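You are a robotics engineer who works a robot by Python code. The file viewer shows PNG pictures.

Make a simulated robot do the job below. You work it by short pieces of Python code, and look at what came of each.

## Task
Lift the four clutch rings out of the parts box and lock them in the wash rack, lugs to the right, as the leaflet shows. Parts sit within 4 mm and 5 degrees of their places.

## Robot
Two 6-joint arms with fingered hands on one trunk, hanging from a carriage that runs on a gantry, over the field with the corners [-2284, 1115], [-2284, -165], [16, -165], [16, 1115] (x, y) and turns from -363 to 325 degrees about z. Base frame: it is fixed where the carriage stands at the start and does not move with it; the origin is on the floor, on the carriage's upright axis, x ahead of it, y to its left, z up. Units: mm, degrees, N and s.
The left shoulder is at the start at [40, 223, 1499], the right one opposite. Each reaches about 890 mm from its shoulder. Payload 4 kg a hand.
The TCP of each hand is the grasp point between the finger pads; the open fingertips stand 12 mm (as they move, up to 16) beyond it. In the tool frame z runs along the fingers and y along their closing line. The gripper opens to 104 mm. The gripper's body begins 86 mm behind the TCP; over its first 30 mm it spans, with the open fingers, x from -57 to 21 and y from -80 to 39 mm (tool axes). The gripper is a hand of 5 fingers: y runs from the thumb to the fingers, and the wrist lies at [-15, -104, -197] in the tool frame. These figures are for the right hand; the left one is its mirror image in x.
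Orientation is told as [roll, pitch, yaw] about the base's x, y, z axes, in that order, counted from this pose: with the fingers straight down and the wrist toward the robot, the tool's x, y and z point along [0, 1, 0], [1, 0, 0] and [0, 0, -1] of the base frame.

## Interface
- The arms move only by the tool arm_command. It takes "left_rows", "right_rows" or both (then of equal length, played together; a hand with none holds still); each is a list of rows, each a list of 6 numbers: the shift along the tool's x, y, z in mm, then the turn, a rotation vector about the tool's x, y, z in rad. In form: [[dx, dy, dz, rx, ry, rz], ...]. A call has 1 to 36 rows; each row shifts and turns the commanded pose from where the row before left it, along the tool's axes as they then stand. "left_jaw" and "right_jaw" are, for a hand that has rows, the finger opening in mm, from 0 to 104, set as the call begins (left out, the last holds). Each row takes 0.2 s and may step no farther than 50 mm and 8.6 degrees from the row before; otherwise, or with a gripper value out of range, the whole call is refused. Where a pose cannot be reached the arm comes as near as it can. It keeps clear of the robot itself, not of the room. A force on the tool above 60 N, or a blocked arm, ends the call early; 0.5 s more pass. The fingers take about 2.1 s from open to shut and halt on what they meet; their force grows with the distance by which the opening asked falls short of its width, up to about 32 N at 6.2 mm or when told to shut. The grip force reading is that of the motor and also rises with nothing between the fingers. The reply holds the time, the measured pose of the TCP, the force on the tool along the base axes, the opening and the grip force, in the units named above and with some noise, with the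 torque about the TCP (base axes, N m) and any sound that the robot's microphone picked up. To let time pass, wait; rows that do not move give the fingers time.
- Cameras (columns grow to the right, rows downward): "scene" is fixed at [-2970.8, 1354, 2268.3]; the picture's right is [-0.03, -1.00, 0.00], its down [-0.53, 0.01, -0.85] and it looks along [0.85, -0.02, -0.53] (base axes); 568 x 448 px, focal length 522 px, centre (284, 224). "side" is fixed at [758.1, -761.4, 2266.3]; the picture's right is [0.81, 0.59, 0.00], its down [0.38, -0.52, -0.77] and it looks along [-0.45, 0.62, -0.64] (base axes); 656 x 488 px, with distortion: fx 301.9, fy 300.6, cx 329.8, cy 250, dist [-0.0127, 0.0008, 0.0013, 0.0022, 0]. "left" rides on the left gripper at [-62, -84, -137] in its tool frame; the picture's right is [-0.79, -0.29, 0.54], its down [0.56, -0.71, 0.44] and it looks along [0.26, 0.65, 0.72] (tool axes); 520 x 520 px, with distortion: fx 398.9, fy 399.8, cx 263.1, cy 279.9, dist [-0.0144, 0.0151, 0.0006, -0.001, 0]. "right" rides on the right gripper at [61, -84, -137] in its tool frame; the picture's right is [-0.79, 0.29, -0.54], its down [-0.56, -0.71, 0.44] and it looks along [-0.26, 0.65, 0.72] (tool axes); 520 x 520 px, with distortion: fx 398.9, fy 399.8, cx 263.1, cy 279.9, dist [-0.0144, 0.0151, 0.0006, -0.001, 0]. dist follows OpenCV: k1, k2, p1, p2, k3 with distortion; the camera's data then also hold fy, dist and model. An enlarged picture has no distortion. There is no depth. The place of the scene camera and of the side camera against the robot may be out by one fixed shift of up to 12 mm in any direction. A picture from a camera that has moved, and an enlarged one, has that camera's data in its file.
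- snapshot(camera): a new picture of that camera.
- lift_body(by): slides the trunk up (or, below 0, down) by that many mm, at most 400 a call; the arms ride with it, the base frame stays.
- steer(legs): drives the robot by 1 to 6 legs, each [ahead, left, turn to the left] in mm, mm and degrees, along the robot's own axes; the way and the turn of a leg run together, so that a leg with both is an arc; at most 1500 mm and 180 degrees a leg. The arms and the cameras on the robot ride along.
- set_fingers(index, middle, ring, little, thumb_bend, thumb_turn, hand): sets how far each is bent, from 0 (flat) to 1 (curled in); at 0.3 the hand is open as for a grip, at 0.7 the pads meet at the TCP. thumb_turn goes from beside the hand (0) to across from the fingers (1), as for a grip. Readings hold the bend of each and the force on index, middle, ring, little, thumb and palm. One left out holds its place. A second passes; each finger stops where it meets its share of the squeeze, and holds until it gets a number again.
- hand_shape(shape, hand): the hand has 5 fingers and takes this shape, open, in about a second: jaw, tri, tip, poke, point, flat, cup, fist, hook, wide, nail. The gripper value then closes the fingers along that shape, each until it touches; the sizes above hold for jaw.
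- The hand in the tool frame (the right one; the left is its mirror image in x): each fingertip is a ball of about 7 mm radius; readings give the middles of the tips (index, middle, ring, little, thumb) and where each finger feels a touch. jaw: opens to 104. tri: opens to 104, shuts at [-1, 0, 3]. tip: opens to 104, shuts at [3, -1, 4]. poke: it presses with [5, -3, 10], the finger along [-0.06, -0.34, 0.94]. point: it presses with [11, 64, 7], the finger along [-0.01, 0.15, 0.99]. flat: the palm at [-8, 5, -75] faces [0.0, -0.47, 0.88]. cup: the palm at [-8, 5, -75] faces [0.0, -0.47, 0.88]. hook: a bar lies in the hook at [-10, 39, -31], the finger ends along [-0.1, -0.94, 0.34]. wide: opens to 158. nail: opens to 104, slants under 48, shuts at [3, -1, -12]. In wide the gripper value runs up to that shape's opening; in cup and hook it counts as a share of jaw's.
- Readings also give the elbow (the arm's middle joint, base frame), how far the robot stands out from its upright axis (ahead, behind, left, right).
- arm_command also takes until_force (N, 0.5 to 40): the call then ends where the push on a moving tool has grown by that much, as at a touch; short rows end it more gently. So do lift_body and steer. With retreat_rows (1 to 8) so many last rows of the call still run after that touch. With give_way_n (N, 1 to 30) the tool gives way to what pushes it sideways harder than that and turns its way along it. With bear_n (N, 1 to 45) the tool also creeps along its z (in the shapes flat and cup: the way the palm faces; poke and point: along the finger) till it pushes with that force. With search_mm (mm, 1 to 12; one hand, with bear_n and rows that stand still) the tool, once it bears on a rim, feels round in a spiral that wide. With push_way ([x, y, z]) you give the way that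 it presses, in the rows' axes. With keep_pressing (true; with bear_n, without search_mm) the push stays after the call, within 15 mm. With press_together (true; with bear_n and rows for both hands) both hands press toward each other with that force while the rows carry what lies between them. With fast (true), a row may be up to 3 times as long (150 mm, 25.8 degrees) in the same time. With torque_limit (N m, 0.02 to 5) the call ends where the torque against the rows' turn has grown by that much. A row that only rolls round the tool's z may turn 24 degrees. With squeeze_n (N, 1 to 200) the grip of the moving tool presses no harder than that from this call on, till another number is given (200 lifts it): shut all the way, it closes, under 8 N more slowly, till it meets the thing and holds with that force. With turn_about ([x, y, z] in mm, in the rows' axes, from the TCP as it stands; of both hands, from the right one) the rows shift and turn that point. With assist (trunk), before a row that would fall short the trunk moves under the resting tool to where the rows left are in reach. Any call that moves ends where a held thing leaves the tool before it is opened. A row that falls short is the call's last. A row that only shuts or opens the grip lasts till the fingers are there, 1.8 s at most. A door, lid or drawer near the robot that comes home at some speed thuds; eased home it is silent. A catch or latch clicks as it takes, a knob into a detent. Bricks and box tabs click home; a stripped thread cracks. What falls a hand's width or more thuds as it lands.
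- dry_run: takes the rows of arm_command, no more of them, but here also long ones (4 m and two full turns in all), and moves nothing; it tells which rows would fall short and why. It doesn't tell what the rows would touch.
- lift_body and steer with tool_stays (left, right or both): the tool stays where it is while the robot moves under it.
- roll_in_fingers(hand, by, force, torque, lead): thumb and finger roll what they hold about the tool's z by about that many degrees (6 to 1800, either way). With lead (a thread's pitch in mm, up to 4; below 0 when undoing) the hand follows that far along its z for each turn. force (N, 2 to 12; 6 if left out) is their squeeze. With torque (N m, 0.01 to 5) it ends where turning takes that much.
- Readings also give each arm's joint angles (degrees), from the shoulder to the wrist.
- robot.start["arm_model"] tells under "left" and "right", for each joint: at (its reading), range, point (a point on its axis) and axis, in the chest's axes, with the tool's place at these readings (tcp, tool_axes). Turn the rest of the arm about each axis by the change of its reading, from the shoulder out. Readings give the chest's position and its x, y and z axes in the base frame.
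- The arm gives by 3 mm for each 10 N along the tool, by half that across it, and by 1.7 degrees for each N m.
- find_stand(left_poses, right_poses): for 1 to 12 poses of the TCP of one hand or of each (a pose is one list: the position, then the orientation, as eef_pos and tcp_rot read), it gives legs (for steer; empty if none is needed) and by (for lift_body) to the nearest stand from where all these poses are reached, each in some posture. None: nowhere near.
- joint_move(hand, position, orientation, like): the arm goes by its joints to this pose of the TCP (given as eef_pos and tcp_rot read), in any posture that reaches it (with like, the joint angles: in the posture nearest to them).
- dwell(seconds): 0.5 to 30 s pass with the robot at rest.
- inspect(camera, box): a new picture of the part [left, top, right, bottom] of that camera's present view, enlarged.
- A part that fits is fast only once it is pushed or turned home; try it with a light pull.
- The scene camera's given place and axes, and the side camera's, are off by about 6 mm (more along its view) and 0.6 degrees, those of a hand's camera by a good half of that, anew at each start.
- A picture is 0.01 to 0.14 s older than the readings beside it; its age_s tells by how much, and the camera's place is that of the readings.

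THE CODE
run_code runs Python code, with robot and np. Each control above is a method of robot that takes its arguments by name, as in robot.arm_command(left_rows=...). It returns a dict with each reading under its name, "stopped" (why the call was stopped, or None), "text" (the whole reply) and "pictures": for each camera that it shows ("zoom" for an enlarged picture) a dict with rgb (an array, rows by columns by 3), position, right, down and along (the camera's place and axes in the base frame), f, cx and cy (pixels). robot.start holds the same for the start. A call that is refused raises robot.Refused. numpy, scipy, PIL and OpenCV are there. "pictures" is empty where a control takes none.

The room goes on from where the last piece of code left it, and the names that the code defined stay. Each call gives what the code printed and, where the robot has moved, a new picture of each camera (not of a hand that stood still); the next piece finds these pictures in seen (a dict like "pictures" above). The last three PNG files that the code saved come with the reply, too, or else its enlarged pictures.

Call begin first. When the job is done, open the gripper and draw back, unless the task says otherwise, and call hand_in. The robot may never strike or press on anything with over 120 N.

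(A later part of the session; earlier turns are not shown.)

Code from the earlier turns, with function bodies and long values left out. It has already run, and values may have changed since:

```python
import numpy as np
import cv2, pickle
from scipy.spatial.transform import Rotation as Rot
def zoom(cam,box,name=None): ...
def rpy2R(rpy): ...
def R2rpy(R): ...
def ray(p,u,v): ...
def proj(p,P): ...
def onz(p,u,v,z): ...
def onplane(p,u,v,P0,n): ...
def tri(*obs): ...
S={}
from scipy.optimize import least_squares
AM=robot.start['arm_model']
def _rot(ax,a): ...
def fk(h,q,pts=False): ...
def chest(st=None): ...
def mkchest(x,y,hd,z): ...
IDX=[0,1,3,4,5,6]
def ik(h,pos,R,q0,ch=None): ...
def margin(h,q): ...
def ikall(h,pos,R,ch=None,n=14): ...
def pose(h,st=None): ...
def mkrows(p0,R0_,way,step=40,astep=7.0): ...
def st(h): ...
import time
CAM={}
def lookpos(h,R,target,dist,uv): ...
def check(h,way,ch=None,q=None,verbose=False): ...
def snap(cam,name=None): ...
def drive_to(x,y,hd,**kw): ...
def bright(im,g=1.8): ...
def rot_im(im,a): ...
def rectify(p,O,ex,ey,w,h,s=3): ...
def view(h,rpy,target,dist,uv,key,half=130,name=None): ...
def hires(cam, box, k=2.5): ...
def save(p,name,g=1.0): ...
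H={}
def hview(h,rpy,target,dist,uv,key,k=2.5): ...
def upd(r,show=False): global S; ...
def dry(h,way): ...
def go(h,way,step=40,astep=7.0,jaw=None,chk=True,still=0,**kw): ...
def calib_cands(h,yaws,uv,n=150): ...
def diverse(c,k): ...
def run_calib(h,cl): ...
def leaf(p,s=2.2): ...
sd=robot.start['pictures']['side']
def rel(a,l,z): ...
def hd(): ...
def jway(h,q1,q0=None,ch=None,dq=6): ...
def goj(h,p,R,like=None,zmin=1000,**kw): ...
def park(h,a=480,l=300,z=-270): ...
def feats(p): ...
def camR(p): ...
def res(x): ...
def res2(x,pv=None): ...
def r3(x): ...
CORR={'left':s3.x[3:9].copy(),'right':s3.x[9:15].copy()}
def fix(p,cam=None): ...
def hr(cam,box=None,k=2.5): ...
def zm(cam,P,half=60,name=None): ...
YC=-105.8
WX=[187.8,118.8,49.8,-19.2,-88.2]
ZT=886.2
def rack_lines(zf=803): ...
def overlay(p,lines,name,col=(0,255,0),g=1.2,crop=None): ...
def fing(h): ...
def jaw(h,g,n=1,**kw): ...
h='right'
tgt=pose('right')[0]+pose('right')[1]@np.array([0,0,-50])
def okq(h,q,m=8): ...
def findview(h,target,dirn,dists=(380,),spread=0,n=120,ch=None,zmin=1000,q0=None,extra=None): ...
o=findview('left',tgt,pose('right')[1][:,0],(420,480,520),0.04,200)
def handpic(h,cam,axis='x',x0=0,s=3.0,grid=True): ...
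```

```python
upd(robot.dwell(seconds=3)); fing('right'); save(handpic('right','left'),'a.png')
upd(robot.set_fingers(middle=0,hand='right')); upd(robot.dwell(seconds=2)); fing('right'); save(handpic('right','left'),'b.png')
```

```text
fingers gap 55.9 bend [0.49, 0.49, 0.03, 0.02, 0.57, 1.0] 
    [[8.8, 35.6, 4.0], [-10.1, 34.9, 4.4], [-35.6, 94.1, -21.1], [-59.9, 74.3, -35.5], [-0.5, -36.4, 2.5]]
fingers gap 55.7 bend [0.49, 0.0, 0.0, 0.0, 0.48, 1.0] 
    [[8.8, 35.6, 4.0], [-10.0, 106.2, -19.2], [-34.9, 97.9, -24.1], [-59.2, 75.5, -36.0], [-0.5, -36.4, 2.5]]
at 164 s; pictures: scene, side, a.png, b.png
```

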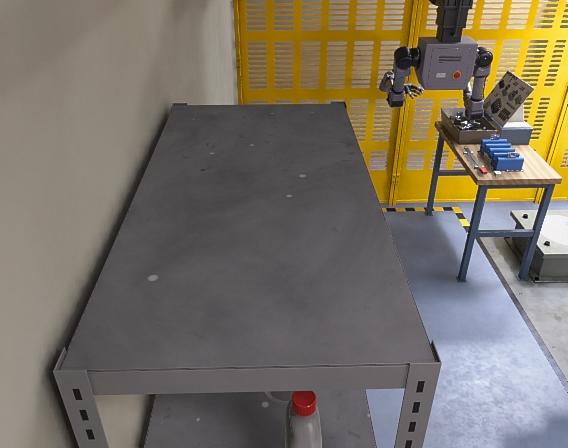

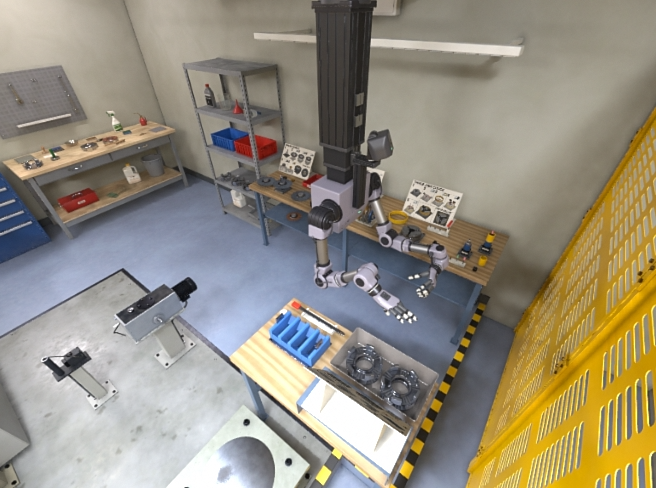

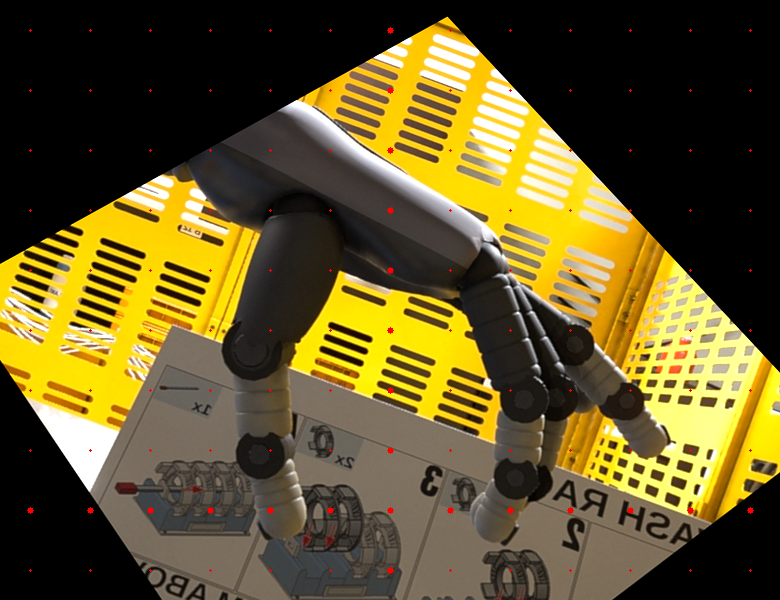

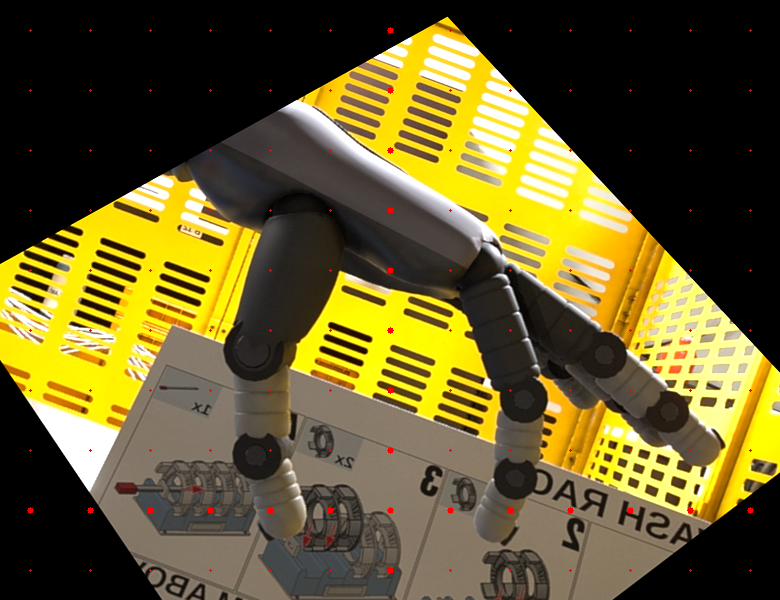

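```python
def setf(h,wait=0,**kw):
    upd(robot.set_fingers(hand=h,**kw))
    if wait: upd(robot.dwell(seconds=wait))
    fing(h)
ims=[]
for i_,t_ in [(0.6,0.55),(0.7,0.62)]:
    setf('right',index=i_,thumb_bend=t_); ims.append(handpic('right','left')[150:,150:])
save(np.hstack(ims),'a.png')
setf('right',index=0.6,thumb_bend=0.55)
# turn the right hand so that the left camera sees it from the thumb side
t,R=pose('right'); cp=fix(snap('left'),'left')['position']; print(cp,t)
R2=rpy2R([0,0,-88]); 
print(dry('right',[(np.array([450,0,1150.]),R2)]))
```

```text
fingers gap 33.1 bend [0.6, 0.0, 0.0, 0.0, 0.43, 1.0] 
    [[6.8, 20.5, 4.9], [-10.0, 106.2, -19.2], [-34.9, 97.9, -24.1], [-59.2, 75.5, -36.0], [1.7, -27.7, 3.4]]
fingers gap 9.9 bend [0.7, 0.0, 0.0, 0.0, 0.37, 1.0] 
    [[5.9, 7.1, 4.2], [-10.0, 106.2, -19.2], [-34.9, 97.9, -24.1], [-59.2, 75.5, -36.0], [2.7, -18.6, 3.4]]
fingers gap 32.7 bend [0.59, 0.0, 0.0, 0.0, 0.4, 1.0] 
    [[7.2, 19.6, 3.9], [-10.0, 106.2, -19.2], [-34.9, 97.9, -24.1], [-59.2, 75.5, -36.0], [0.2, -27.4, 3.6]]
[ 461.98  512.45 1201.81] [ 481.7   90.5 1161.2]
None
at 168 s; pictures: scene, right, side, a.png
```

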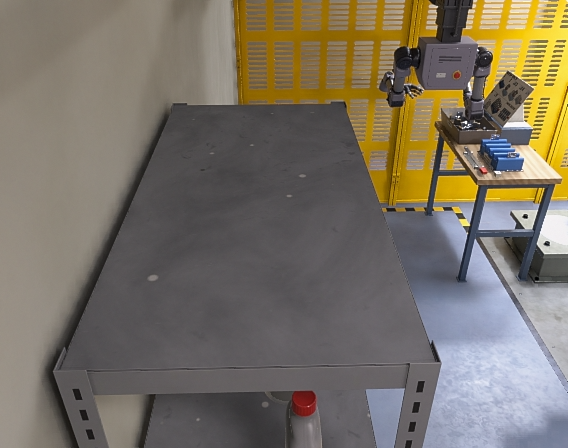

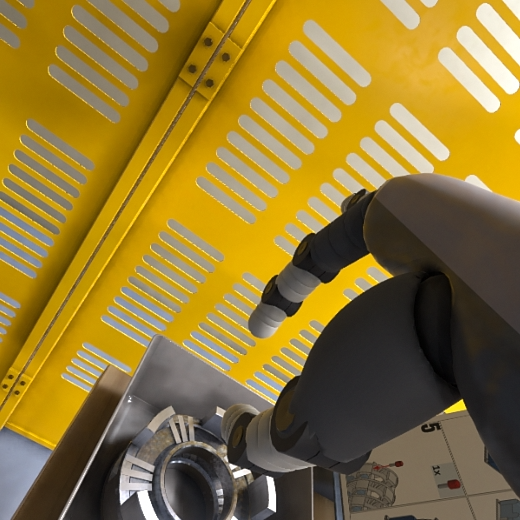

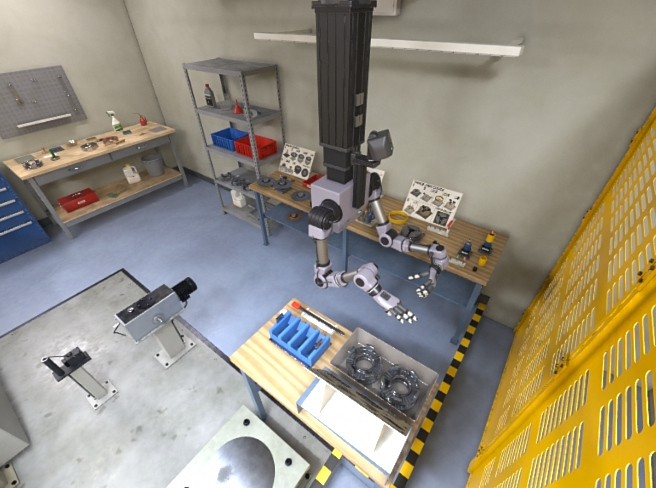

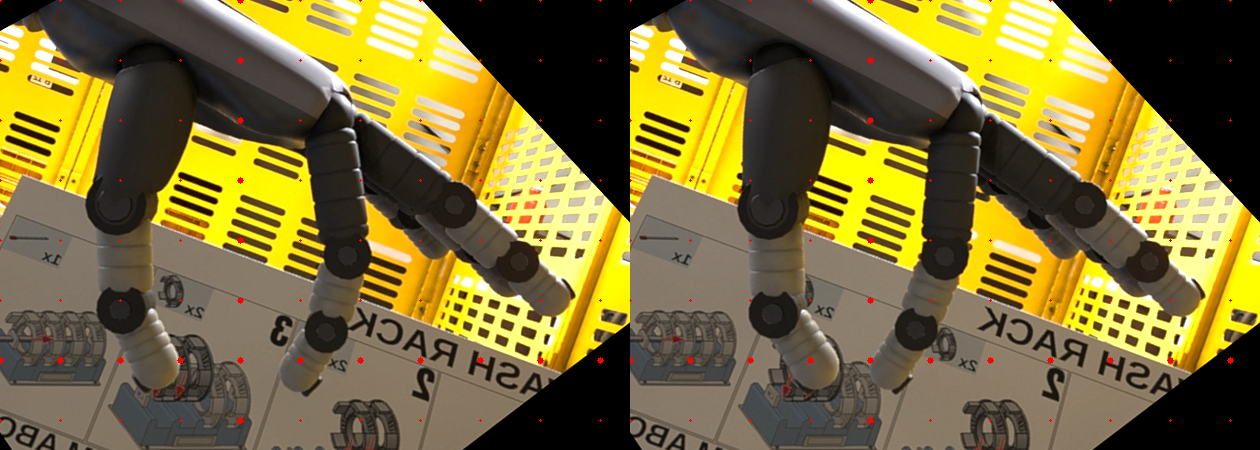

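```python
go('right',(np.array([450,-20,1150.]),rpy2R([0,0,-88]))); upd(robot.dwell(seconds=0.5)); st('right')
t,R=pose('right'); print(R.T@(fix(snap('left'),'left')['position']-t))
save(np.hstack([handpic('right','left','y',-35)[100:,100:680],handpic('right','left','y',35)[100:,100:680]]),'a.png')
```

```text
right t 171.2 pos [451.2, -17.7, 1149.8] rpy [0.6, -0.4, -86.1] F [-0.5, 0.6, 0.3] M [0.0, 0.0, 0.0] gap 33.3 ff [0.0, 0.0, 0.0, 0.1, 0.1, 0.0] q [22.3, 4.4, 0.0, 102.3, -37.1, -114.9, 65.9]
[  47.4  -527.81  -55.2 ]
at 171 s; pictures: scene, right, side, a.png
```

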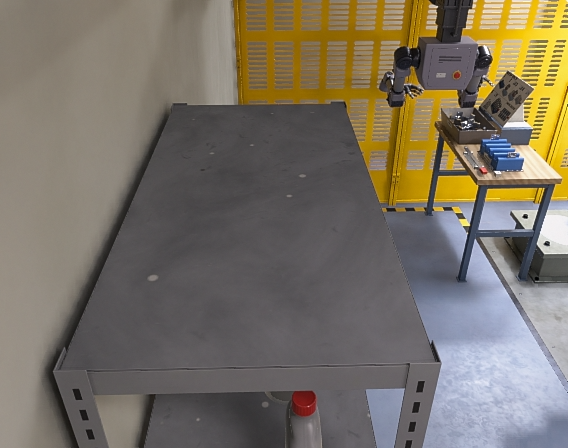

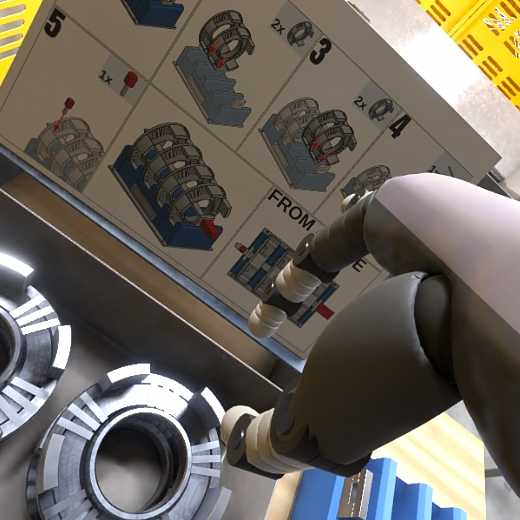

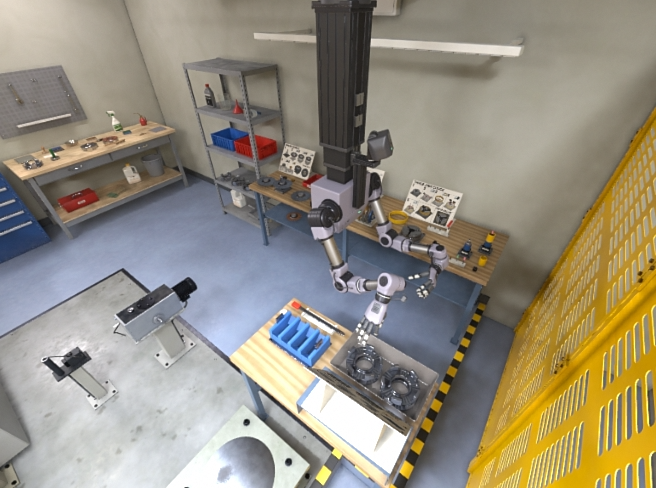

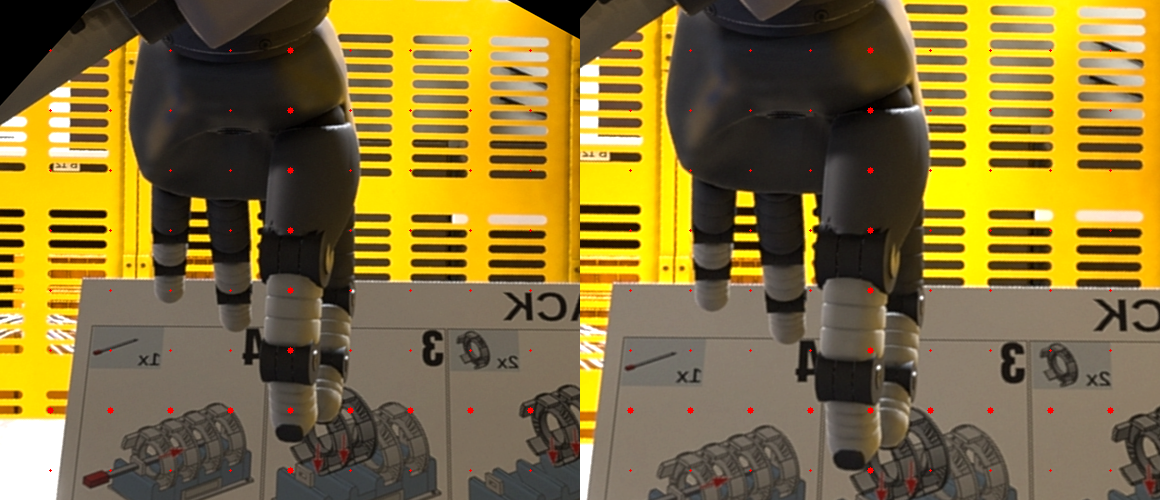

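```python
from scipy.optimize import minimize
ZF=808.0
def poly_sd(P,poly):
    # signed distance of 2-D points to a convex ccw polygon
    poly=np.array(poly,float); a=poly; b=np.roll(poly,-1,0); e=b-a
    w=P[:,None,:]-a[None]; t=np.clip((w*e).sum(2)/(e*e).sum(1),0,1)
    d=np.linalg.norm(w-t[...,None]*e,axis=2).min(1)
    ins=((e[None,:,0]*w[...,1]-e[None,:,1]*w[...,0])>=0).all(1)
    return np.where(ins,-d,d)
def extr(d2,dl): return np.where((d2>0)&(dl>0),np.hypot(d2,dl),np.maximum(d2,dl))
def box_sd(P,lo,hi):
    q=np.maximum(np.array(lo)-P,P-np.array(hi)); return np.linalg.norm(np.maximum(q,0),axis=1)+np.minimum(q.max(1),0)
def rack_sd(P):
    dx=P[:,0:1]-np.array(WX)[None]; dx=dx[np.arange(len(P)),np.abs(dx).argmin(1)]; ay=np.abs(P[:,1]-YC)
    d=extr(poly_sd(np.c_[dx,P[:,2]],[(-11,790),(11,790),(11,ZT-9),(5.5,ZT),(-5.5,ZT),(-11,ZT-9)]),ay-80)
    d=np.minimum(d,extr(poly_sd(np.c_[ay,P[:,2]],[(39,790),(80,790),(80,860),(39,820)]),np.abs(P[:,0]-WX[2])-140))
    d=np.minimum(d,box_sd(P,[WX[4]-11,YC-93,780],[WX[0]+11,YC+93,ZF]))
    for x in (WX[0],WX[4]): d=np.minimum(d,box_sd(P,[x-4.6,YC-25.3,880],[x+4.6,YC+25.3,922]))
    return d
def chain(pts,rs,n=5):
    out=[]
    for i in range(len(pts)-1):
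        for t in np.linspace(0,1,n,endpoint=(i==len(pts)-2)): out.append(np.r_[np.array(pts[i])*(1-t)+np.array(pts[i+1])*t,rs[i]*(1-t)+rs[i+1]*t])
    return np.array(out)
def thumb_c(yt):
    f=lambda v: np.interp(yt,[-60,-36,-27.7,-18.6,-8],v)
    return chain([(0.5,yt,3),(0,f([-61,-44,-39.5,-37,-27]),f([-19,-18,-16,-15.5,-13])),(2,f([-55,-46,-41.5,-39,-35]),f([-55,-53,-51,-50,-49])),(8,f([-40,-35,-32,-31,-29]),-80),(8,-28,-98)],[7.7,9,10.5,15,15])
def finger_c(yi,x0,x1,dz=0):
    f=lambda v: np.interp(yi,[0,7.1,20.5,35.6,60],v)
    return chain([(x0,yi,4+dz),(x0*.8+x1*.2,f([9,15.3,28.3,42,62]),-10+dz),(x0*.5+x1*.5,f([20,25,35.6,44.7,58]),f([-35,-35,-35,-37,-41])+dz),(x1,30,-80)],[7,7.5,8.2,9])
FLAT={'middle':chain([(-10,106,-19),(-10,94.5,-33),(-10,72.7,-52),(-10,36,-78)],[7,7.5,8.2,9]),
 'ring':chain([(-35,98,-24),(-34,86.5,-38),(-32,67,-56),(-29,33,-79)],[7,7.5,8,9]),
 'little':chain([(-59,75.5,-36),(-56,66,-48),(-52,52,-61),(-46,27,-81)],[6.5,7,7.3,8])}
PALM=np.array([(x,y,z-10,10) for x in (-44,-28,-12,4,12) for y,z in [(22,-72),(5,-73),(-17,-80),(-36,-88),(-55,-97)]],float)
def clear(parts,p,R,sd=rack_sd,mirror=False):
    out={}
    for k,c in parts.items():
        P=c[:,:3]*([-1,1,1] if mirror else 1); out[k]=(sd(P@R.T+p)-c[:,3])
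    return out
def poseR(yaw,pitch,lean,dyaw=0): # lean>0 raises the little finger side of the right hand
    return rpy2R([0,-pitch,yaw+dyaw])@_rot([0,1,0],-lean)
print(poseR(90,0,15))
```

```text
[[-0.97  0.    0.26]
 [ 0.    1.   -0.  ]
 [-0.26  0.   -0.97]]
at 171 s; pictures: none, as the robot has not moved
```

```python
park('right',z=-290); park('left',z=-290)
drive_to(-100,400,-45)
PIN=np.array([25,-100,817.])
for key,dirn in [('p1',[-0.1,0.55,1]),('p2',[-0.2,-0.05,1])]:
    o=findview('right',PIN,dirn,(360,400),0.02,150,zmin=1020); print(len(o),o[0][1],R2rpy(o[0][2]),o[0][3])
    goj('right',o[0][1],o[0][2],like=o[0][3]); upd(robot.dwell(seconds=0.5))
    H[key]=hr('right'); H[key+'z']=zm('right',PIN,50); 
save(np.hstack([overlay(H[k],rack_lines(808),None) for k in ('p1z','p2z')]),'a.png')
```

```text
base [-99.1, 399.0, -44.8] [-98.8, 401.0, 1469.0]
Traceback (most recent call last):
  File "code43", line 6, in <module>
    o=findview('right',PIN,dirn,(360,400),0.02,150,zmin=1020); print(len(o),o[0][1],R2rpy(o[0][2]),o[0][3])
                                                                            ~^^^
IndexError: list index out of range
at 182 s; pictures: scene, right, left, side
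```

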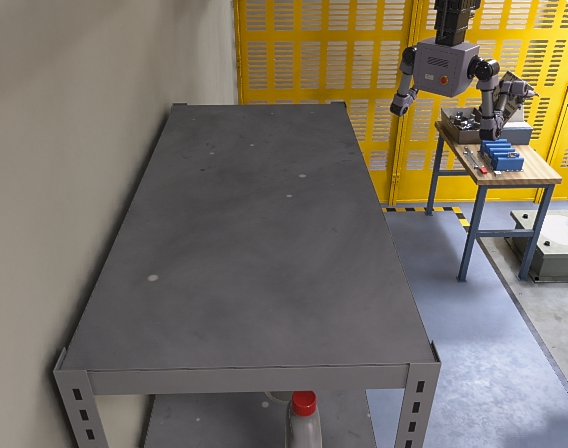

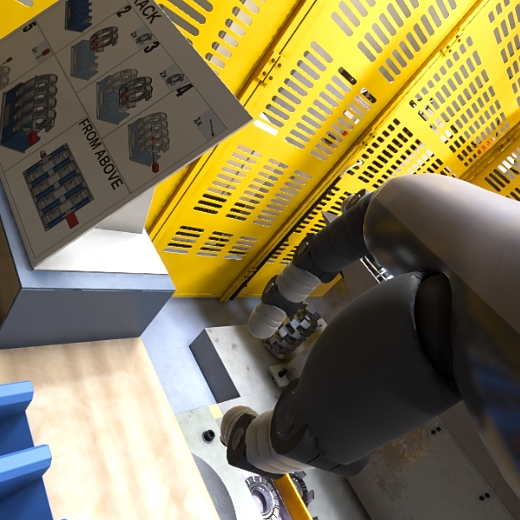

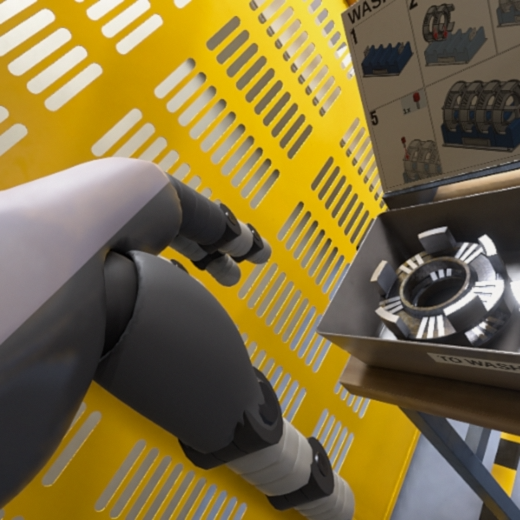

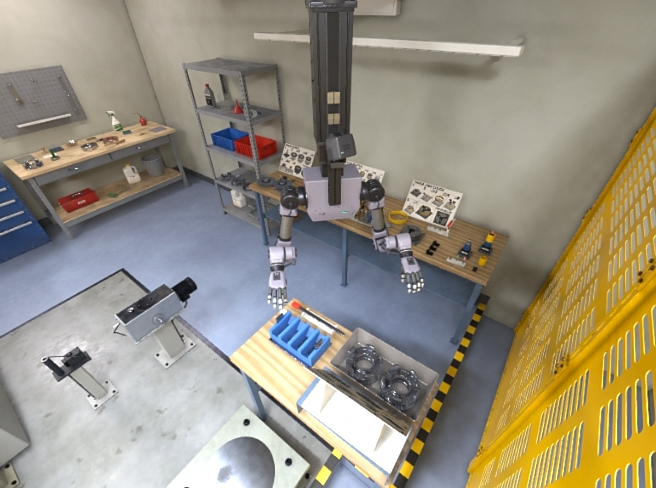

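```python
def optA(pinx=25.5,ytop=-121,hl=21,zax=816.5,rh=8.5,tri_=False,opn=5):
    # right hand from the far side; thumb on the head's top face, index on the shoulder above the shank
    def build(x):
        pitch,lean,dyaw,yi,tz,tx=x
        R=poseR(90,pitch,lean,dyaw)
        # thumb centre
        T=np.array([pinx+tx,ytop-7.7,zax+tz])
        ey_=R[:,1]; 
        yt=yi-((hl+7.7+6.5)-(R@np.array([7-0.5,0,1]))[1])/ey_[1]
        p=T-R@np.array([0.5,yt,3]); I=p+R@np.array([7,yi,4])
        return R,p,yt,I
    def cost(x,show=False):
        R,p,yt,I=build(x); parts=dict(thumb=thumb_c(yt-opn),index=finger_c(x[3]+opn,7,12),palm=PALM,**FLAT)
        c=clear(parts,p,R); rad=np.hypot(I[0]-pinx,I[2]-zax)
        m={k:round(float(v.min()),1) for k,v in c.items()}
        if show: print(np.round(x,1),'p',p,'yt',round(yt,1),'I-axis',I-[pinx,0,zax],m)
        allc=np.concatenate(list(c.values()))
        return np.log(np.exp(-allc/1.0).sum())+(rad-10.5)**2*2+max(0,abs(x[5])-4)**2+max(0,abs(x[4])-4)**2+max(0,2-x[3])**2
    best=None
    for x0 in ([15,12,0,5,1,0],[20,10,0,8,0,0],[10,15,5,5,3,0],[25,15,-5,5,0,0]):
        s_=minimize(cost,x0,method='Nelder-Mead',options=dict(maxfev=700,initial_simplex=np.vstack([x0,np.array(x0)+np.eye(6)*3])))
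        if best is None or s_.fun<best.fun: best=s_
    cost(best.x,True); return best.x,build(best.x)
for kw in [{},dict(ytop=-118),dict(pinx=29),dict(pinx=20)]: print(kw); optA(**kw)
```

```text
{}
[14.  12.2 -3.6  1.9  4.2  3. ] p [ 30.41 -97.02 831.76] yt -33.5 I-axis [ -0.87 -93.5   10.5 ] {'thumb': 1.3, 'index': 6.9, 'palm': 16.8, 'middle': 2.9, 'ring': 2.6, 'little': 22.2}
{'ytop': -118}
[13.3 12.9  0.6  1.8  4.   2.5] p [ 27.53 -93.49 831.25] yt -33.8 I-axis [ -3.93 -90.5    9.86] {'thumb': 3.0, 'index': 7.1, 'palm': 15.0, 'middle': 10.5, 'ring': 3.1, 'little': 16.1}
{'pinx': 29}
[13.5 13.3 -3.7  1.9  4.2  0.4] p [ 31.25 -96.99 831.39] yt -33.4 I-axis [ -3.43 -93.5    9.98] {'thumb': 1.3, 'index': 5.9, 'palm': 15.9, 'middle': 2.3, 'ring': 2.4, 'little': 22.0}
{'pinx': 20}
[13.  11.6  2.4  1.8  4.1  4.1] p [ 22.62 -96.23 831.25] yt -34.1 I-axis [ -3.55 -93.5    9.98] {'thumb': 1.3, 'index': 2.8, 'palm': 14.6, 'middle': 14.7, 'ring': 1.4, 'little': 10.6}
at 182 s; pictures: none, as the robot has not moved
```

```python
def fast_ik(h,p,R,q0,ch,it=25):
    c,C=ch; pt=C.T@(np.array(p)-c); Rc=C.T@R; q=np.array(q0,float); m=AM[h]; rg=np.array(m['range'])
    for k in range(it):
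        Rr=np.eye(3); t=np.zeros(3); P=[];A=[]
        for i in IDX:
            pp=np.array(m['point'][i]); ax=np.array(m['axis'][i]); P.append(Rr@pp+t); A.append(Rr@ax)
            Ri=_rot(ax,q[i]-m['at'][i]); t=Rr@(pp-Ri@pp)+t; Rr=Rr@Ri
        tcp=Rr@np.array(m['tcp'])+t; Rt=Rr@np.array(m['tool_axes']).T
        e=np.r_[pt-tcp,cv2.Rodrigues(Rc@Rt.T)[0][:,0]*200]; n=np.linalg.norm(e)
        if n<0.3: break
        A=np.array(A); J=np.vstack([np.cross(A,tcp-np.array(P)).T,A.T*200])
        dq=np.degrees(J.T@np.linalg.solve(J@J.T+np.eye(6)*25,e)); s_=np.abs(dq).max()
        q[IDX]+=dq*min(1,25/s_); q=np.clip(q,rg[:,0],rg[:,1])
    return q,n
def ik(h,pos,R,q0,ch=None): return fast_ik(h,pos,R,q0,ch or chest())
def marg2(h,q): return min(margin(h,q),q[1]+12+0.0,abs(q[5])*1.0+5, q[3]-20)
NAT=[10,10,0,110,0,-70,0]
def stand_search(tasks,n=1500,xr=(-700,16),yr=(-165,750),hr_=(-150,60),zr=(1250,1620),seed=0,top=5,seeds=(NAT,)):
    rng=np.random.default_rng(seed); out=[]
    def ev(s_):
        ch=mkchest(*s_); mm=999; qs=[]
        for h,poses in tasks:
            best=(-999,None)
            for q0 in seeds:
                q=q0; m=999; ql=[]
                for p,R in poses:
                    q,e=fast_ik(h,p,R,q,ch); ql.append(q)
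                    m=min(m,marg2(h,q) if e<1 else -10-e/10)
                    if e>=1: break
                if m>best[0]: best=(m,ql)
            mm=min(mm,best[0]); qs.append(best[1])
            if mm<-10: break
        return mm,qs
    lo=np.array([xr[0],yr[0],hr_[0],zr[0]],float); hi=np.array([xr[1],yr[1],hr_[1],zr[1]],float)
    for i in range(n):
        s_=rng.uniform(lo,hi)
        sh=[mkchest(*s_)[0]+mkchest(*s_)[1]@np.array([40,223 if h=='left' else -223,0]) for h,_ in tasks]
        if any(not 250<np.linalg.norm(a-t[1][0][0])<900 for a,t in zip(sh,tasks)): continue
        m,qs=ev(s_); out.append((m,s_,qs))
    out.sort(key=lambda a:-a[0]); res=[]
    for m,s_,qs in out[:top]:
        for k in range(60):
            s2=np.clip(s_+rng.normal(size=4)*[30,30,6,25]*(1 if k<35 else .4),lo,hi); m2,q2=ev(s2)
            if m2>m: m,s_,qs=m2,s2,q2
        res.append((m,s_,qs))
    res.sort(key=lambda a:-a[0]); return res
RA=poseR(90,13.5,12.5,-2); pA=np.array([29,-96,831.5])
t0=time.time()
rs=stand_search([('right',[(pA+[0,0,160],RA),(pA,RA),(pA+[0,-170,0],poseR(90,13,0))])],n=900,yr=(-165,300),hr_=(-60,120))
print(time.time()-t0)
for m,s_,qs in rs: print(round(m,1),s_,*qs[0],sep='\n   ')
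```

```text
14.155619859695435
44.4
   [-695.02 -164.06   44.06 1251.52]
   [ 18.91  52.65   0.    99.57  75.27 -66.25 -38.27]
   [ 14.09  39.87   0.    84.05  71.37 -57.81 -57.6 ]
   [  9.83  59.05   0.    64.7  106.46 -70.56 -77.87]
43.5
   [-700.   -161.73   46.15 1250.  ]
   [ 13.92  59.89   0.   100.07  80.55 -59.93 -37.44]
   [ 10.89  44.25   0.    84.71  75.24 -54.6  -56.88]
   [  5.93  62.59   0.    63.55 112.07 -68.57 -80.02]
39.9
   [-638.59 -129.33   36.53 1322.02]
   [ 13.93  39.79   0.   104.11  67.21 -68.3  -43.76]
   [ 12.13  28.29   0.    82.69  65.93 -58.79 -66.99]
   [ 11.74  47.61   0.    64.07  96.55 -72.67 -83.25]
38.1
   [-613.32 -165.     45.48 1405.19]
   [ -4.7   46.13   0.   105.89  65.88 -47.65 -40.59]
   [  2.75  29.85   0.    77.4   71.83 -44.23 -72.32]
   [ -0.46  47.94   0.    58.82 107.36 -60.88 -93.5 ]
34.8
   [-557.98  -25.59   25.2  1382.82]
   [  4.24  35.9    0.   109.23  70.05 -68.04 -54.5 ]
   [  6.13  23.57   0.    82.83  69.07 -61.42 -80.9 ]
   [ 14.71  40.06   0.    55.41  90.56 -79.73 -97.37]
at 182 s; pictures: none, as the robot has not moved
```

```python
for uv in [(190,285),(120,320),(50,360),(80,352)]: print(onz(sd,*uv,900),onz(sd,*uv,500))
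drive_to(-540,200,-45); drive_to(-540,200,25); drive_to(-540,-40,25)
upd(robot.lift_body(by=-70)); st('left'); st('right')
ch=chest()
q,e=ik('right',pA,RA,[6,23,0,82,69,-61,-80]); print(q,e)
for dirn in ([0,0.55,1],[-0.1,0.1,1],[-0.05,0.9,1]):
    o=findview('left',PIN,dirn,(360,420),0.02,150,zmin=990); print(len(o))
    if o: print(o[0][1],R2rpy(o[0][2]),o[0][3])
```

```text
[-702.85 -234.58  900.  ] [-1130.56   -80.35   500.  ]
[-786.31 -625.87  900.  ] [-1238.45  -586.19   500.  ]
[-823.49 -954.85  900.  ] [-1286.51 -1011.48   500.  ]
[-750.12 -845.38  900.  ] [-1191.67  -869.96   500.  ]
base [-539.8, 200.7, -44.7] [-541.0, 196.6, 1468.4]
base [-544.2, 201.6, 24.7] [-540.6, 200.9, 1468.1]
base [-535.5, -40.4, 25.0] [-540.3, -39.4, 1467.8]
left t 192.0 pos [-233.5, 432.3, 1107.7] rpy [-0.3, -20.1, 25.0] F [-0.6, 0.8, -0.4] M [0.02, -0.02, 0.03] gap 103.7 ff [0.0, 0.0, 0.0, 0.0, 0.0, 0.1] q [-1.0, 11.1, 0.0, 135.0, 6.1, -76.4, 8.1]
right t 192.0 pos [22.2, -110.5, 1109.4] rpy [0.0, -19.6, 24.8] F [0.2, 0.6, -0.5] M [0.0, 0.0, 0.0] gap 33.3 ff [0.0, 0.0, 0.1, 0.1, 0.0, 0.1] q [-0.6, 12.2, 0.0, 134.8, 6.6, -76.8, 8.9]
[  4.42  20.56   0.    83.51  66.46 -60.26 -81.55] 0.0026797234250335793
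0
0
0
at 192 s; pictures: scene, right, left, side
```

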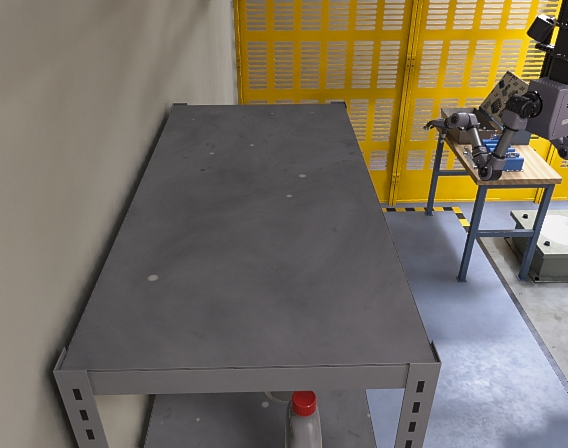

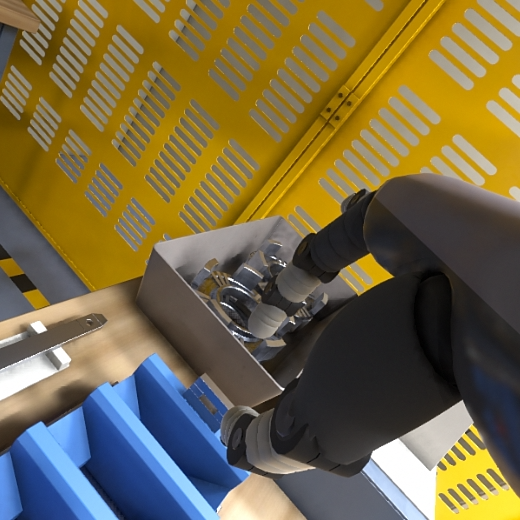

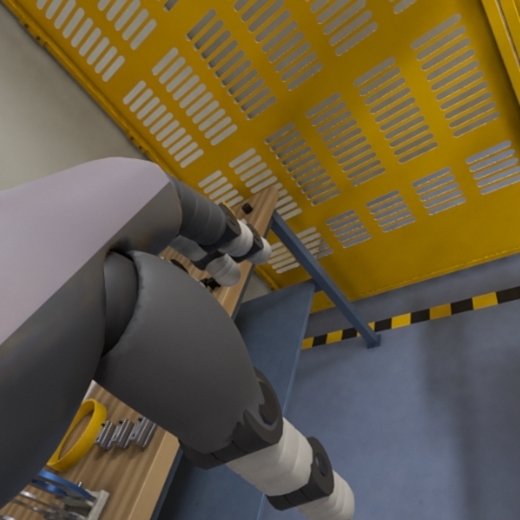

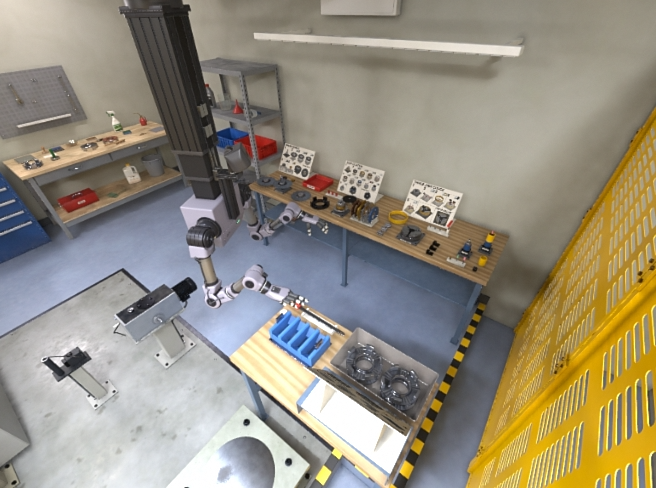

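```python
b=onz(sd,174,347,0); print('pedestal base',b)
for z_ in (300,400,500,600): print(z_,onz(sd,158,312,z_),onz(sd,190,285,z_))
def viewpose(h,target,dirn,dist,uv,spin):
    # camera on the ray dirn from target; spin = heading (deg) of the tool's y axis, as near as can be
    c=CAM[h]; dd=np.array(dirn,float); dd/=np.linalg.norm(dd)
    d=c['along']+(uv[0]-263.1)/399*c['right']+(uv[1]-279.9)/399*c['down']; d/=np.linalg.norm(d)
    R=Rot.align_vectors([-dd,[np.cos(np.radians(spin)),np.sin(np.radians(spin)),0]],[d,[0,1,0]],weights=[np.inf,1])[0].as_matrix()
    return lookpos(h,R,target,dist,uv),R
for spin in (-60,-20,20):
    vp=viewpose('left',PIN,[0,0.65,1],450,(420,300),spin); print(spin,vp[0],R2rpy(vp[1]))
    rs=stand_search([('right',[(pA+[0,0,160],RA),(pA,RA),(pA+[0,-170,0],poseR(90,13,0))]),('left',[vp])],n=700,xr=(-650,-200),yr=(-165,250),hr_=(-30,40),zr=(1300,1600),top=2,seeds=(NAT,[10,30,0,90,60,-60,-60]))
    for m,s_,qs in rs[:1]: print(round(m,1),s_,*qs[0],*qs[1],sep='\n   ')
```

```text
pedestal base [-1144.63  -398.73     0.  ]
300 [-1292.26  -340.1    300.  ] [-1344.41    -3.23   300.  ]
400 [-1187.99  -361.52   400.  ] [-1237.48   -41.79   400.  ]
500 [-1083.71  -382.95   500.  ] [-1130.56   -80.35   500.  ]
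600 [-979.44 -404.38  600.  ] [-1023.63  -118.91   600.  ]
-60 [  86.55   82.08 1046.22] [-16.58  -0.48 -59.84]
4.9
   [-456.89  -12.35   -0.46 1417.52]
   [ 12.64  -7.11   0.   103.78  42.97 -97.07 -77.46]
   [ 13.41  -4.5    0.    73.88  46.9  -76.2  -97.94]
   [  29.16   13.48    0.     47.8    61.05  -89.5  -105.43]
   [  31.54   -6.47    0.     87.64   35.22 -105.59  -36.98]
-20 [  55.92  109.14 1028.63] [-31.13  14.38 -29.01]
7.0
   [-464.17    6.51   -1.61 1416.58]
   [ 14.58  -5.01   0.   101.54  45.42 -97.18 -77.86]
   [ 15.73  -3.19   0.    71.    48.45 -76.91 -99.27]
   [  36.22   13.49    0.     35.49   59.63  -88.59 -111.44]
   [  25.21   -4.37    0.     93.75   30.55 -103.93   -0.4 ]
20 [  17.14  115.04 1024.79] [-36.51  32.01  -2.45]
7.2
   [-539.08 -121.74   13.15 1438.17]
   [ 18.56  -4.47   0.    91.26  40.12 -82.24 -72.7 ]
   [ 23.47  -2.39   0.    55.48  49.93 -60.32 -95.86]
   [  36.6    14.72    0.     29.99   64.67  -76.48 -107.52]
   [ 45.14  -4.76   0.    54.12  26.76 -94.61  12.16]
at 192 s; pictures: none, as the robot has not moved
```

```python
upd(robot.lift_body(by=18)); drive_to(-470,5,-1)
vp=viewpose('left',PIN,[0,0.6,1],450,(420,300),-20)
goj('left',*vp,like=[25,-4,0,93,30,-104,0]); upd(robot.dwell(seconds=0.5)); st('left')
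H['p1']=hr('left'); H['p1z']=zm('left',PIN,44)
def circ(c,ax,r,n=40):
    ax=np.array(ax,float); ax/=np.linalg.norm(ax); u=np.cross(ax,[0.3,0.2,1] if abs(ax[2])<0.9 else [1,0,0]); u/=np.linalg.norm(u); v=np.cross(ax,u); t=np.linspace(0,2*np.pi,n)
    return np.array(c)+r*(np.outer(np.cos(t),u)+np.outer(np.sin(t),v))
save(np.hstack([bright(H['p1z']['rgb'],1.2),overlay(H['p1z'],rack_lines(808),None)]),'a.png')
```

```text
base [-467.8, 4.4, -0.8] [-468.0, 5.2, 1413.9]
left t 198.0 pos [54.6, 100.4, 1036.4] rpy [-29.2, 15.0, -28.6] F [1.5, -0.4, -0.8] M [-0.02, 0.0, -0.02] gap 103.7 ff [0.0, 0.0, 0.1, 0.1, 0.0, 0.0] q [27.3, -7.8, 0.0, 93.0, 25.6, -105.9, -1.4]
at 198 s; pictures: scene, right, left, side, a.png
```

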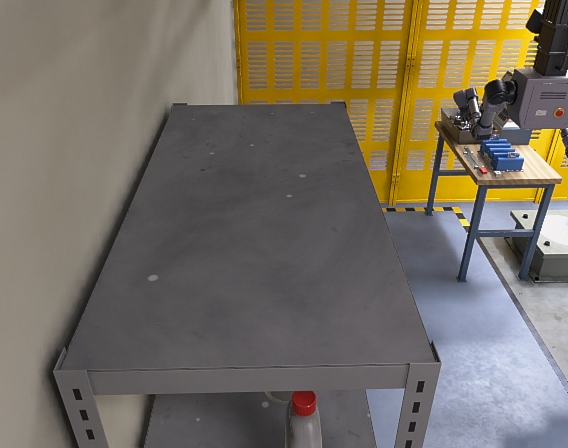

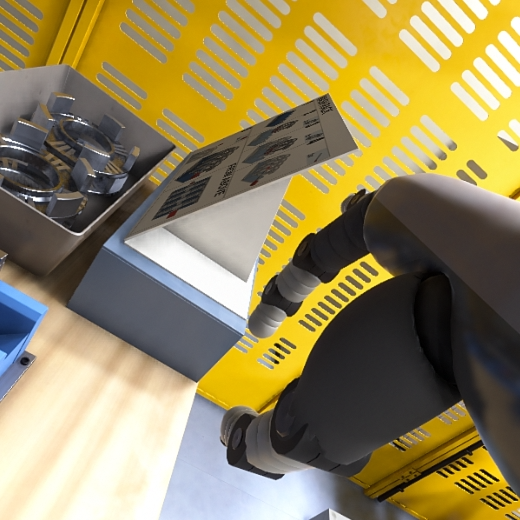

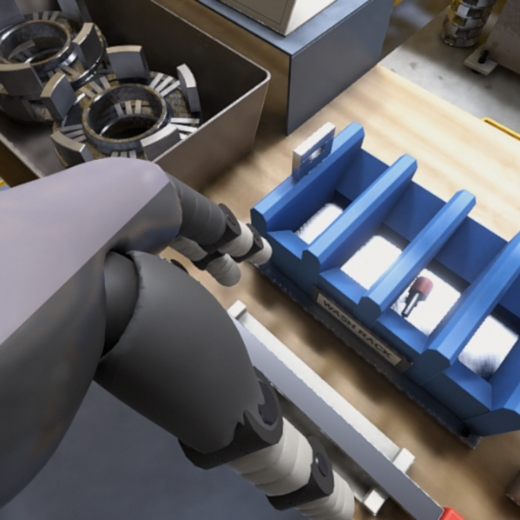

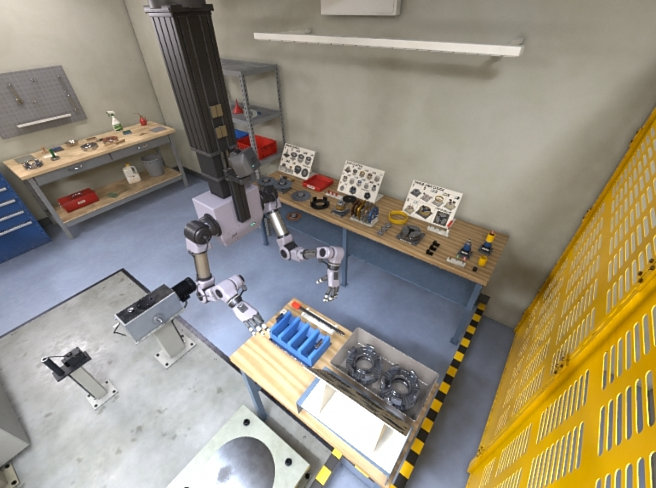

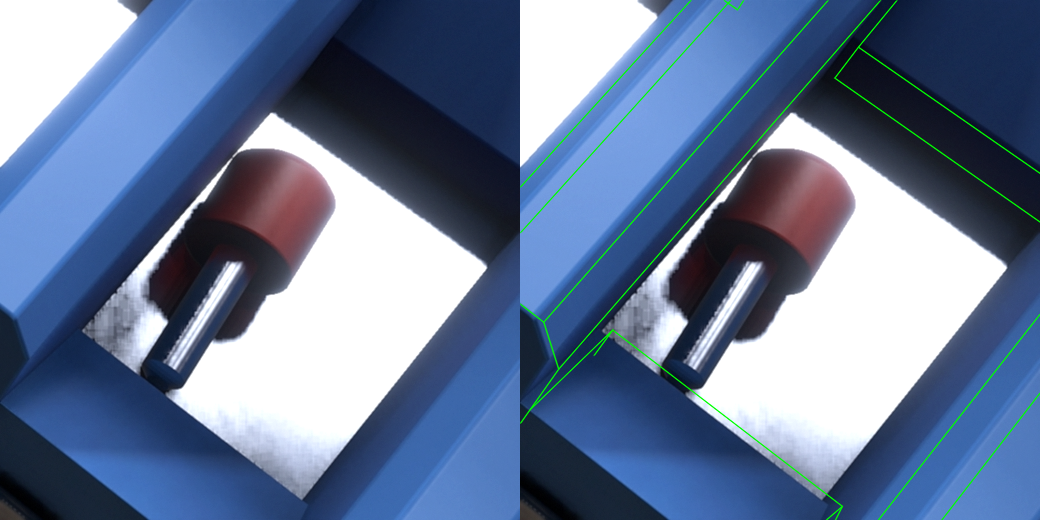

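```python
vp2=viewpose('right',PIN,[-0.08,-0.6,1],400,(130,330),80); print(vp2[0],R2rpy(vp2[1]))
q,e=ik('right',*vp2,[14,-5,0,101,45,-97,-77]); print(q,e)
goj('right',*vp2,like=q,zmin=960); upd(robot.dwell(seconds=0.5)); st('right')
H['p2']=hr('right'); H['p2z']=zm('right',PIN,44)
save(np.hstack([bright(H['p2z']['rgb'],1.2),overlay(H['p2z'],rack_lines(808),None)]),'a.png')
```

```text
[  62.56 -217.23 1024.79] [ 5.32 -5.4  79.86]
[  30.54   10.68    0.     85.84   55.6  -107.72  -62.09] 0.018231265213351965
right t 201.3 pos [61.7, -216.6, 1025.1] rpy [5.1, -5.3, 79.6] F [0.7, -0.7, 0.5] M [0.01, 0.02, 0.0] gap 33.3 ff [0.0, 0.0, 0.1, 0.0, 0.1, 0.0] q [30.5, 10.7, 0.0, 86.1, 55.5, -107.6, -62.0]
at 201 s; pictures: scene, right, side, a.png
```

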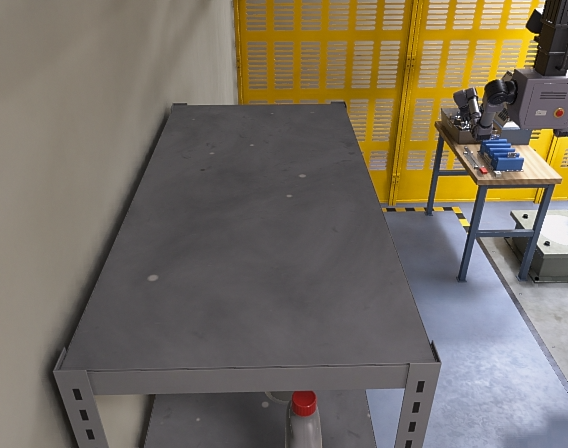

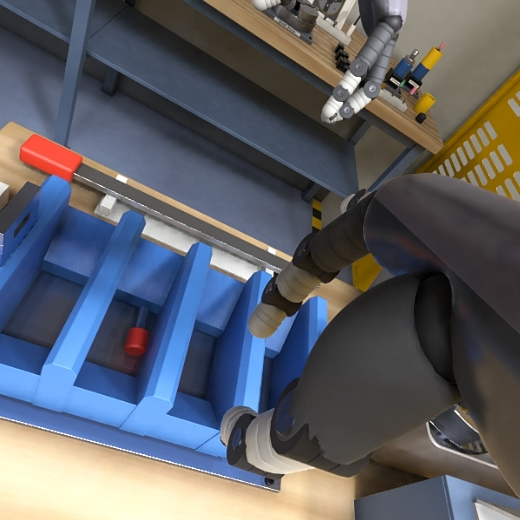

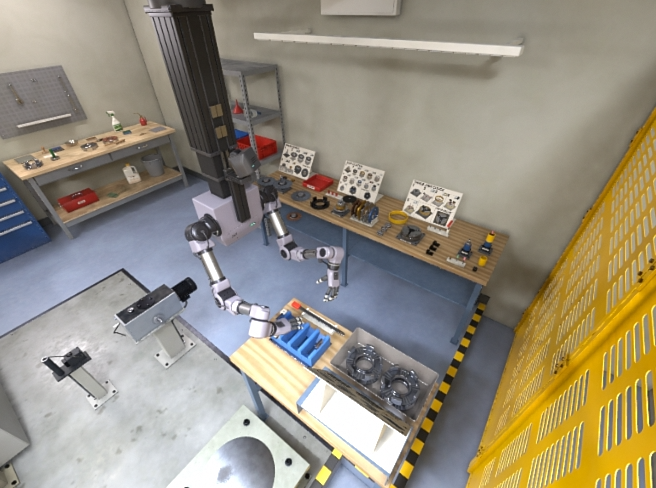

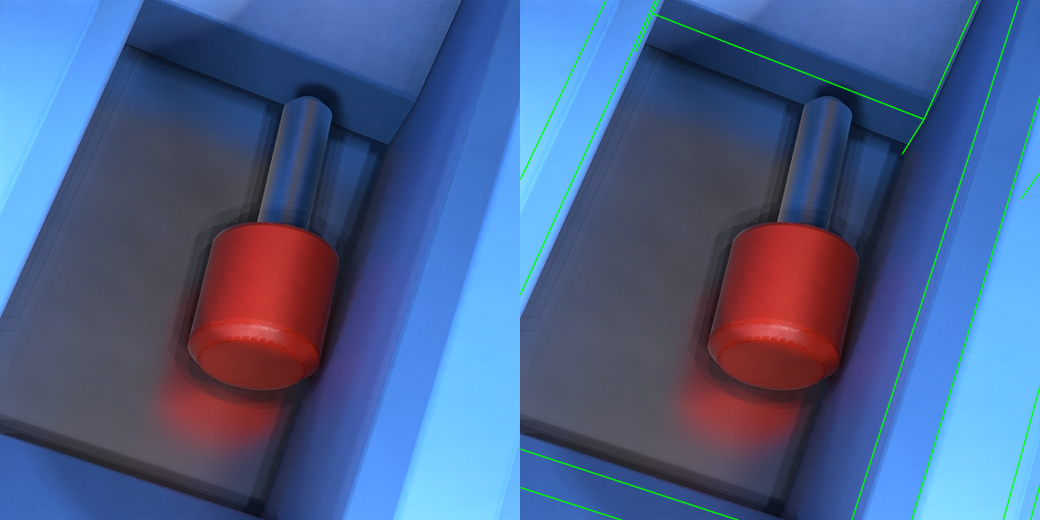

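```python
def redmask(p):
    im=p['rgb'].astype(float); return (im[...,0]>1.45*im[...,2])&(im[...,0]>1.6*im[...,1])&(im[...,0]>35)
def pin_pts(top,ax,rh=9,hl=22,L=52,rs=3.6):
    return [circ(top,ax,rh-2),circ(top+ax*2,ax,rh),circ(top+ax*hl,ax,rh),circ(top+ax*hl,ax,rs),circ(top+ax*(L-2),ax,rs),circ(top+ax*L,ax,rs-1.5)]
def hull_sd(p,P,uv):
    hl_=cv2.convexHull(proj(p,P).astype(np.float32)); return np.array([cv2.pointPolygonTest(hl_,(float(a),float(b)),True) for a,b in uv])
obs_head=[(H['p2z'],[(188,344),(200,290),(213,236),(232,226),(270,223),(310,231),(338,255),(332,305),(321,365),(305,384),(270,391),(230,386),(197,367)]),
 (H['p1z'],[(233,158),(210,195),(185,237),(265,149),(300,154),(325,175),(335,205),(315,243),(290,286)]),
 (H['k1'],[(409,732),(414,723),(425,716),(438,713),(451,727),(464,743),(421,753),(432,766)])]
obs_sh=[(H['p2z'],[(259,220),(271,160),(283,104),(305,96),(322,100),(332,113),(320,170),(309,226)]),(H['p1z'],[(211,255),(175,315),(143,365),(150,383),(170,390),(183,380),(220,320),(252,267)]),(H['k1'],[(487,803),(493,793),(481,801)])]
def axof(yaw,tilt): return np.array([np.sin(yaw)*np.cos(tilt),np.cos(yaw)*np.cos(tilt),np.sin(tilt)])
def rp(x):
    ax=axof(x[3]/50,x[4]/50); c=pin_pts(x[:3],ax,*x[5:9]); r=[]
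    for p,uv in obs_head: r.append(hull_sd(p,np.vstack(c[:3]),uv)*420/p['f'])
    for p,uv in obs_sh: r.append(hull_sd(p,np.vstack(c[3:]),uv)*420/p['f'])
    return np.concatenate(r)
sp=least_squares(rp,[27,-121,817,-4,0.1,9,22,52,3.6],diff_step=None,x_scale=1,jac=lambda x:np.stack([(rp(x+np.eye(9)[i]*.1)-rp(x-np.eye(9)[i]*.1))/.2 for i in range(9)],1))
print(sp.x,np.sqrt(np.mean(sp.fun**2))); ax=axof(sp.x[3]/50,sp.x[4]/50); print(ax)
c=pin_pts(sp.x[:3],ax,*sp.x[5:9])
save(np.hstack([overlay(H['p1z'],c,None),overlay(H['p2z'],c,None)]),'a.png')
print('floor edge',onplane(H['p2z'],200,76,[0,YC+39,0],np.array([0,1,0])),onplane(H['p2z'],220,45,[0,YC+39,0],np.array([0,1,0])))
```

```text
[  29.77 -118.29  815.59   -5.77    1.51    9.9    21.39   49.76    3.93] 0.7474239336614457
[-0.12  0.99  0.03]
floor edge [  5.8  -66.8  810.07] [  6.46 -66.8  820.57]
at 201 s; pictures: a.png
```

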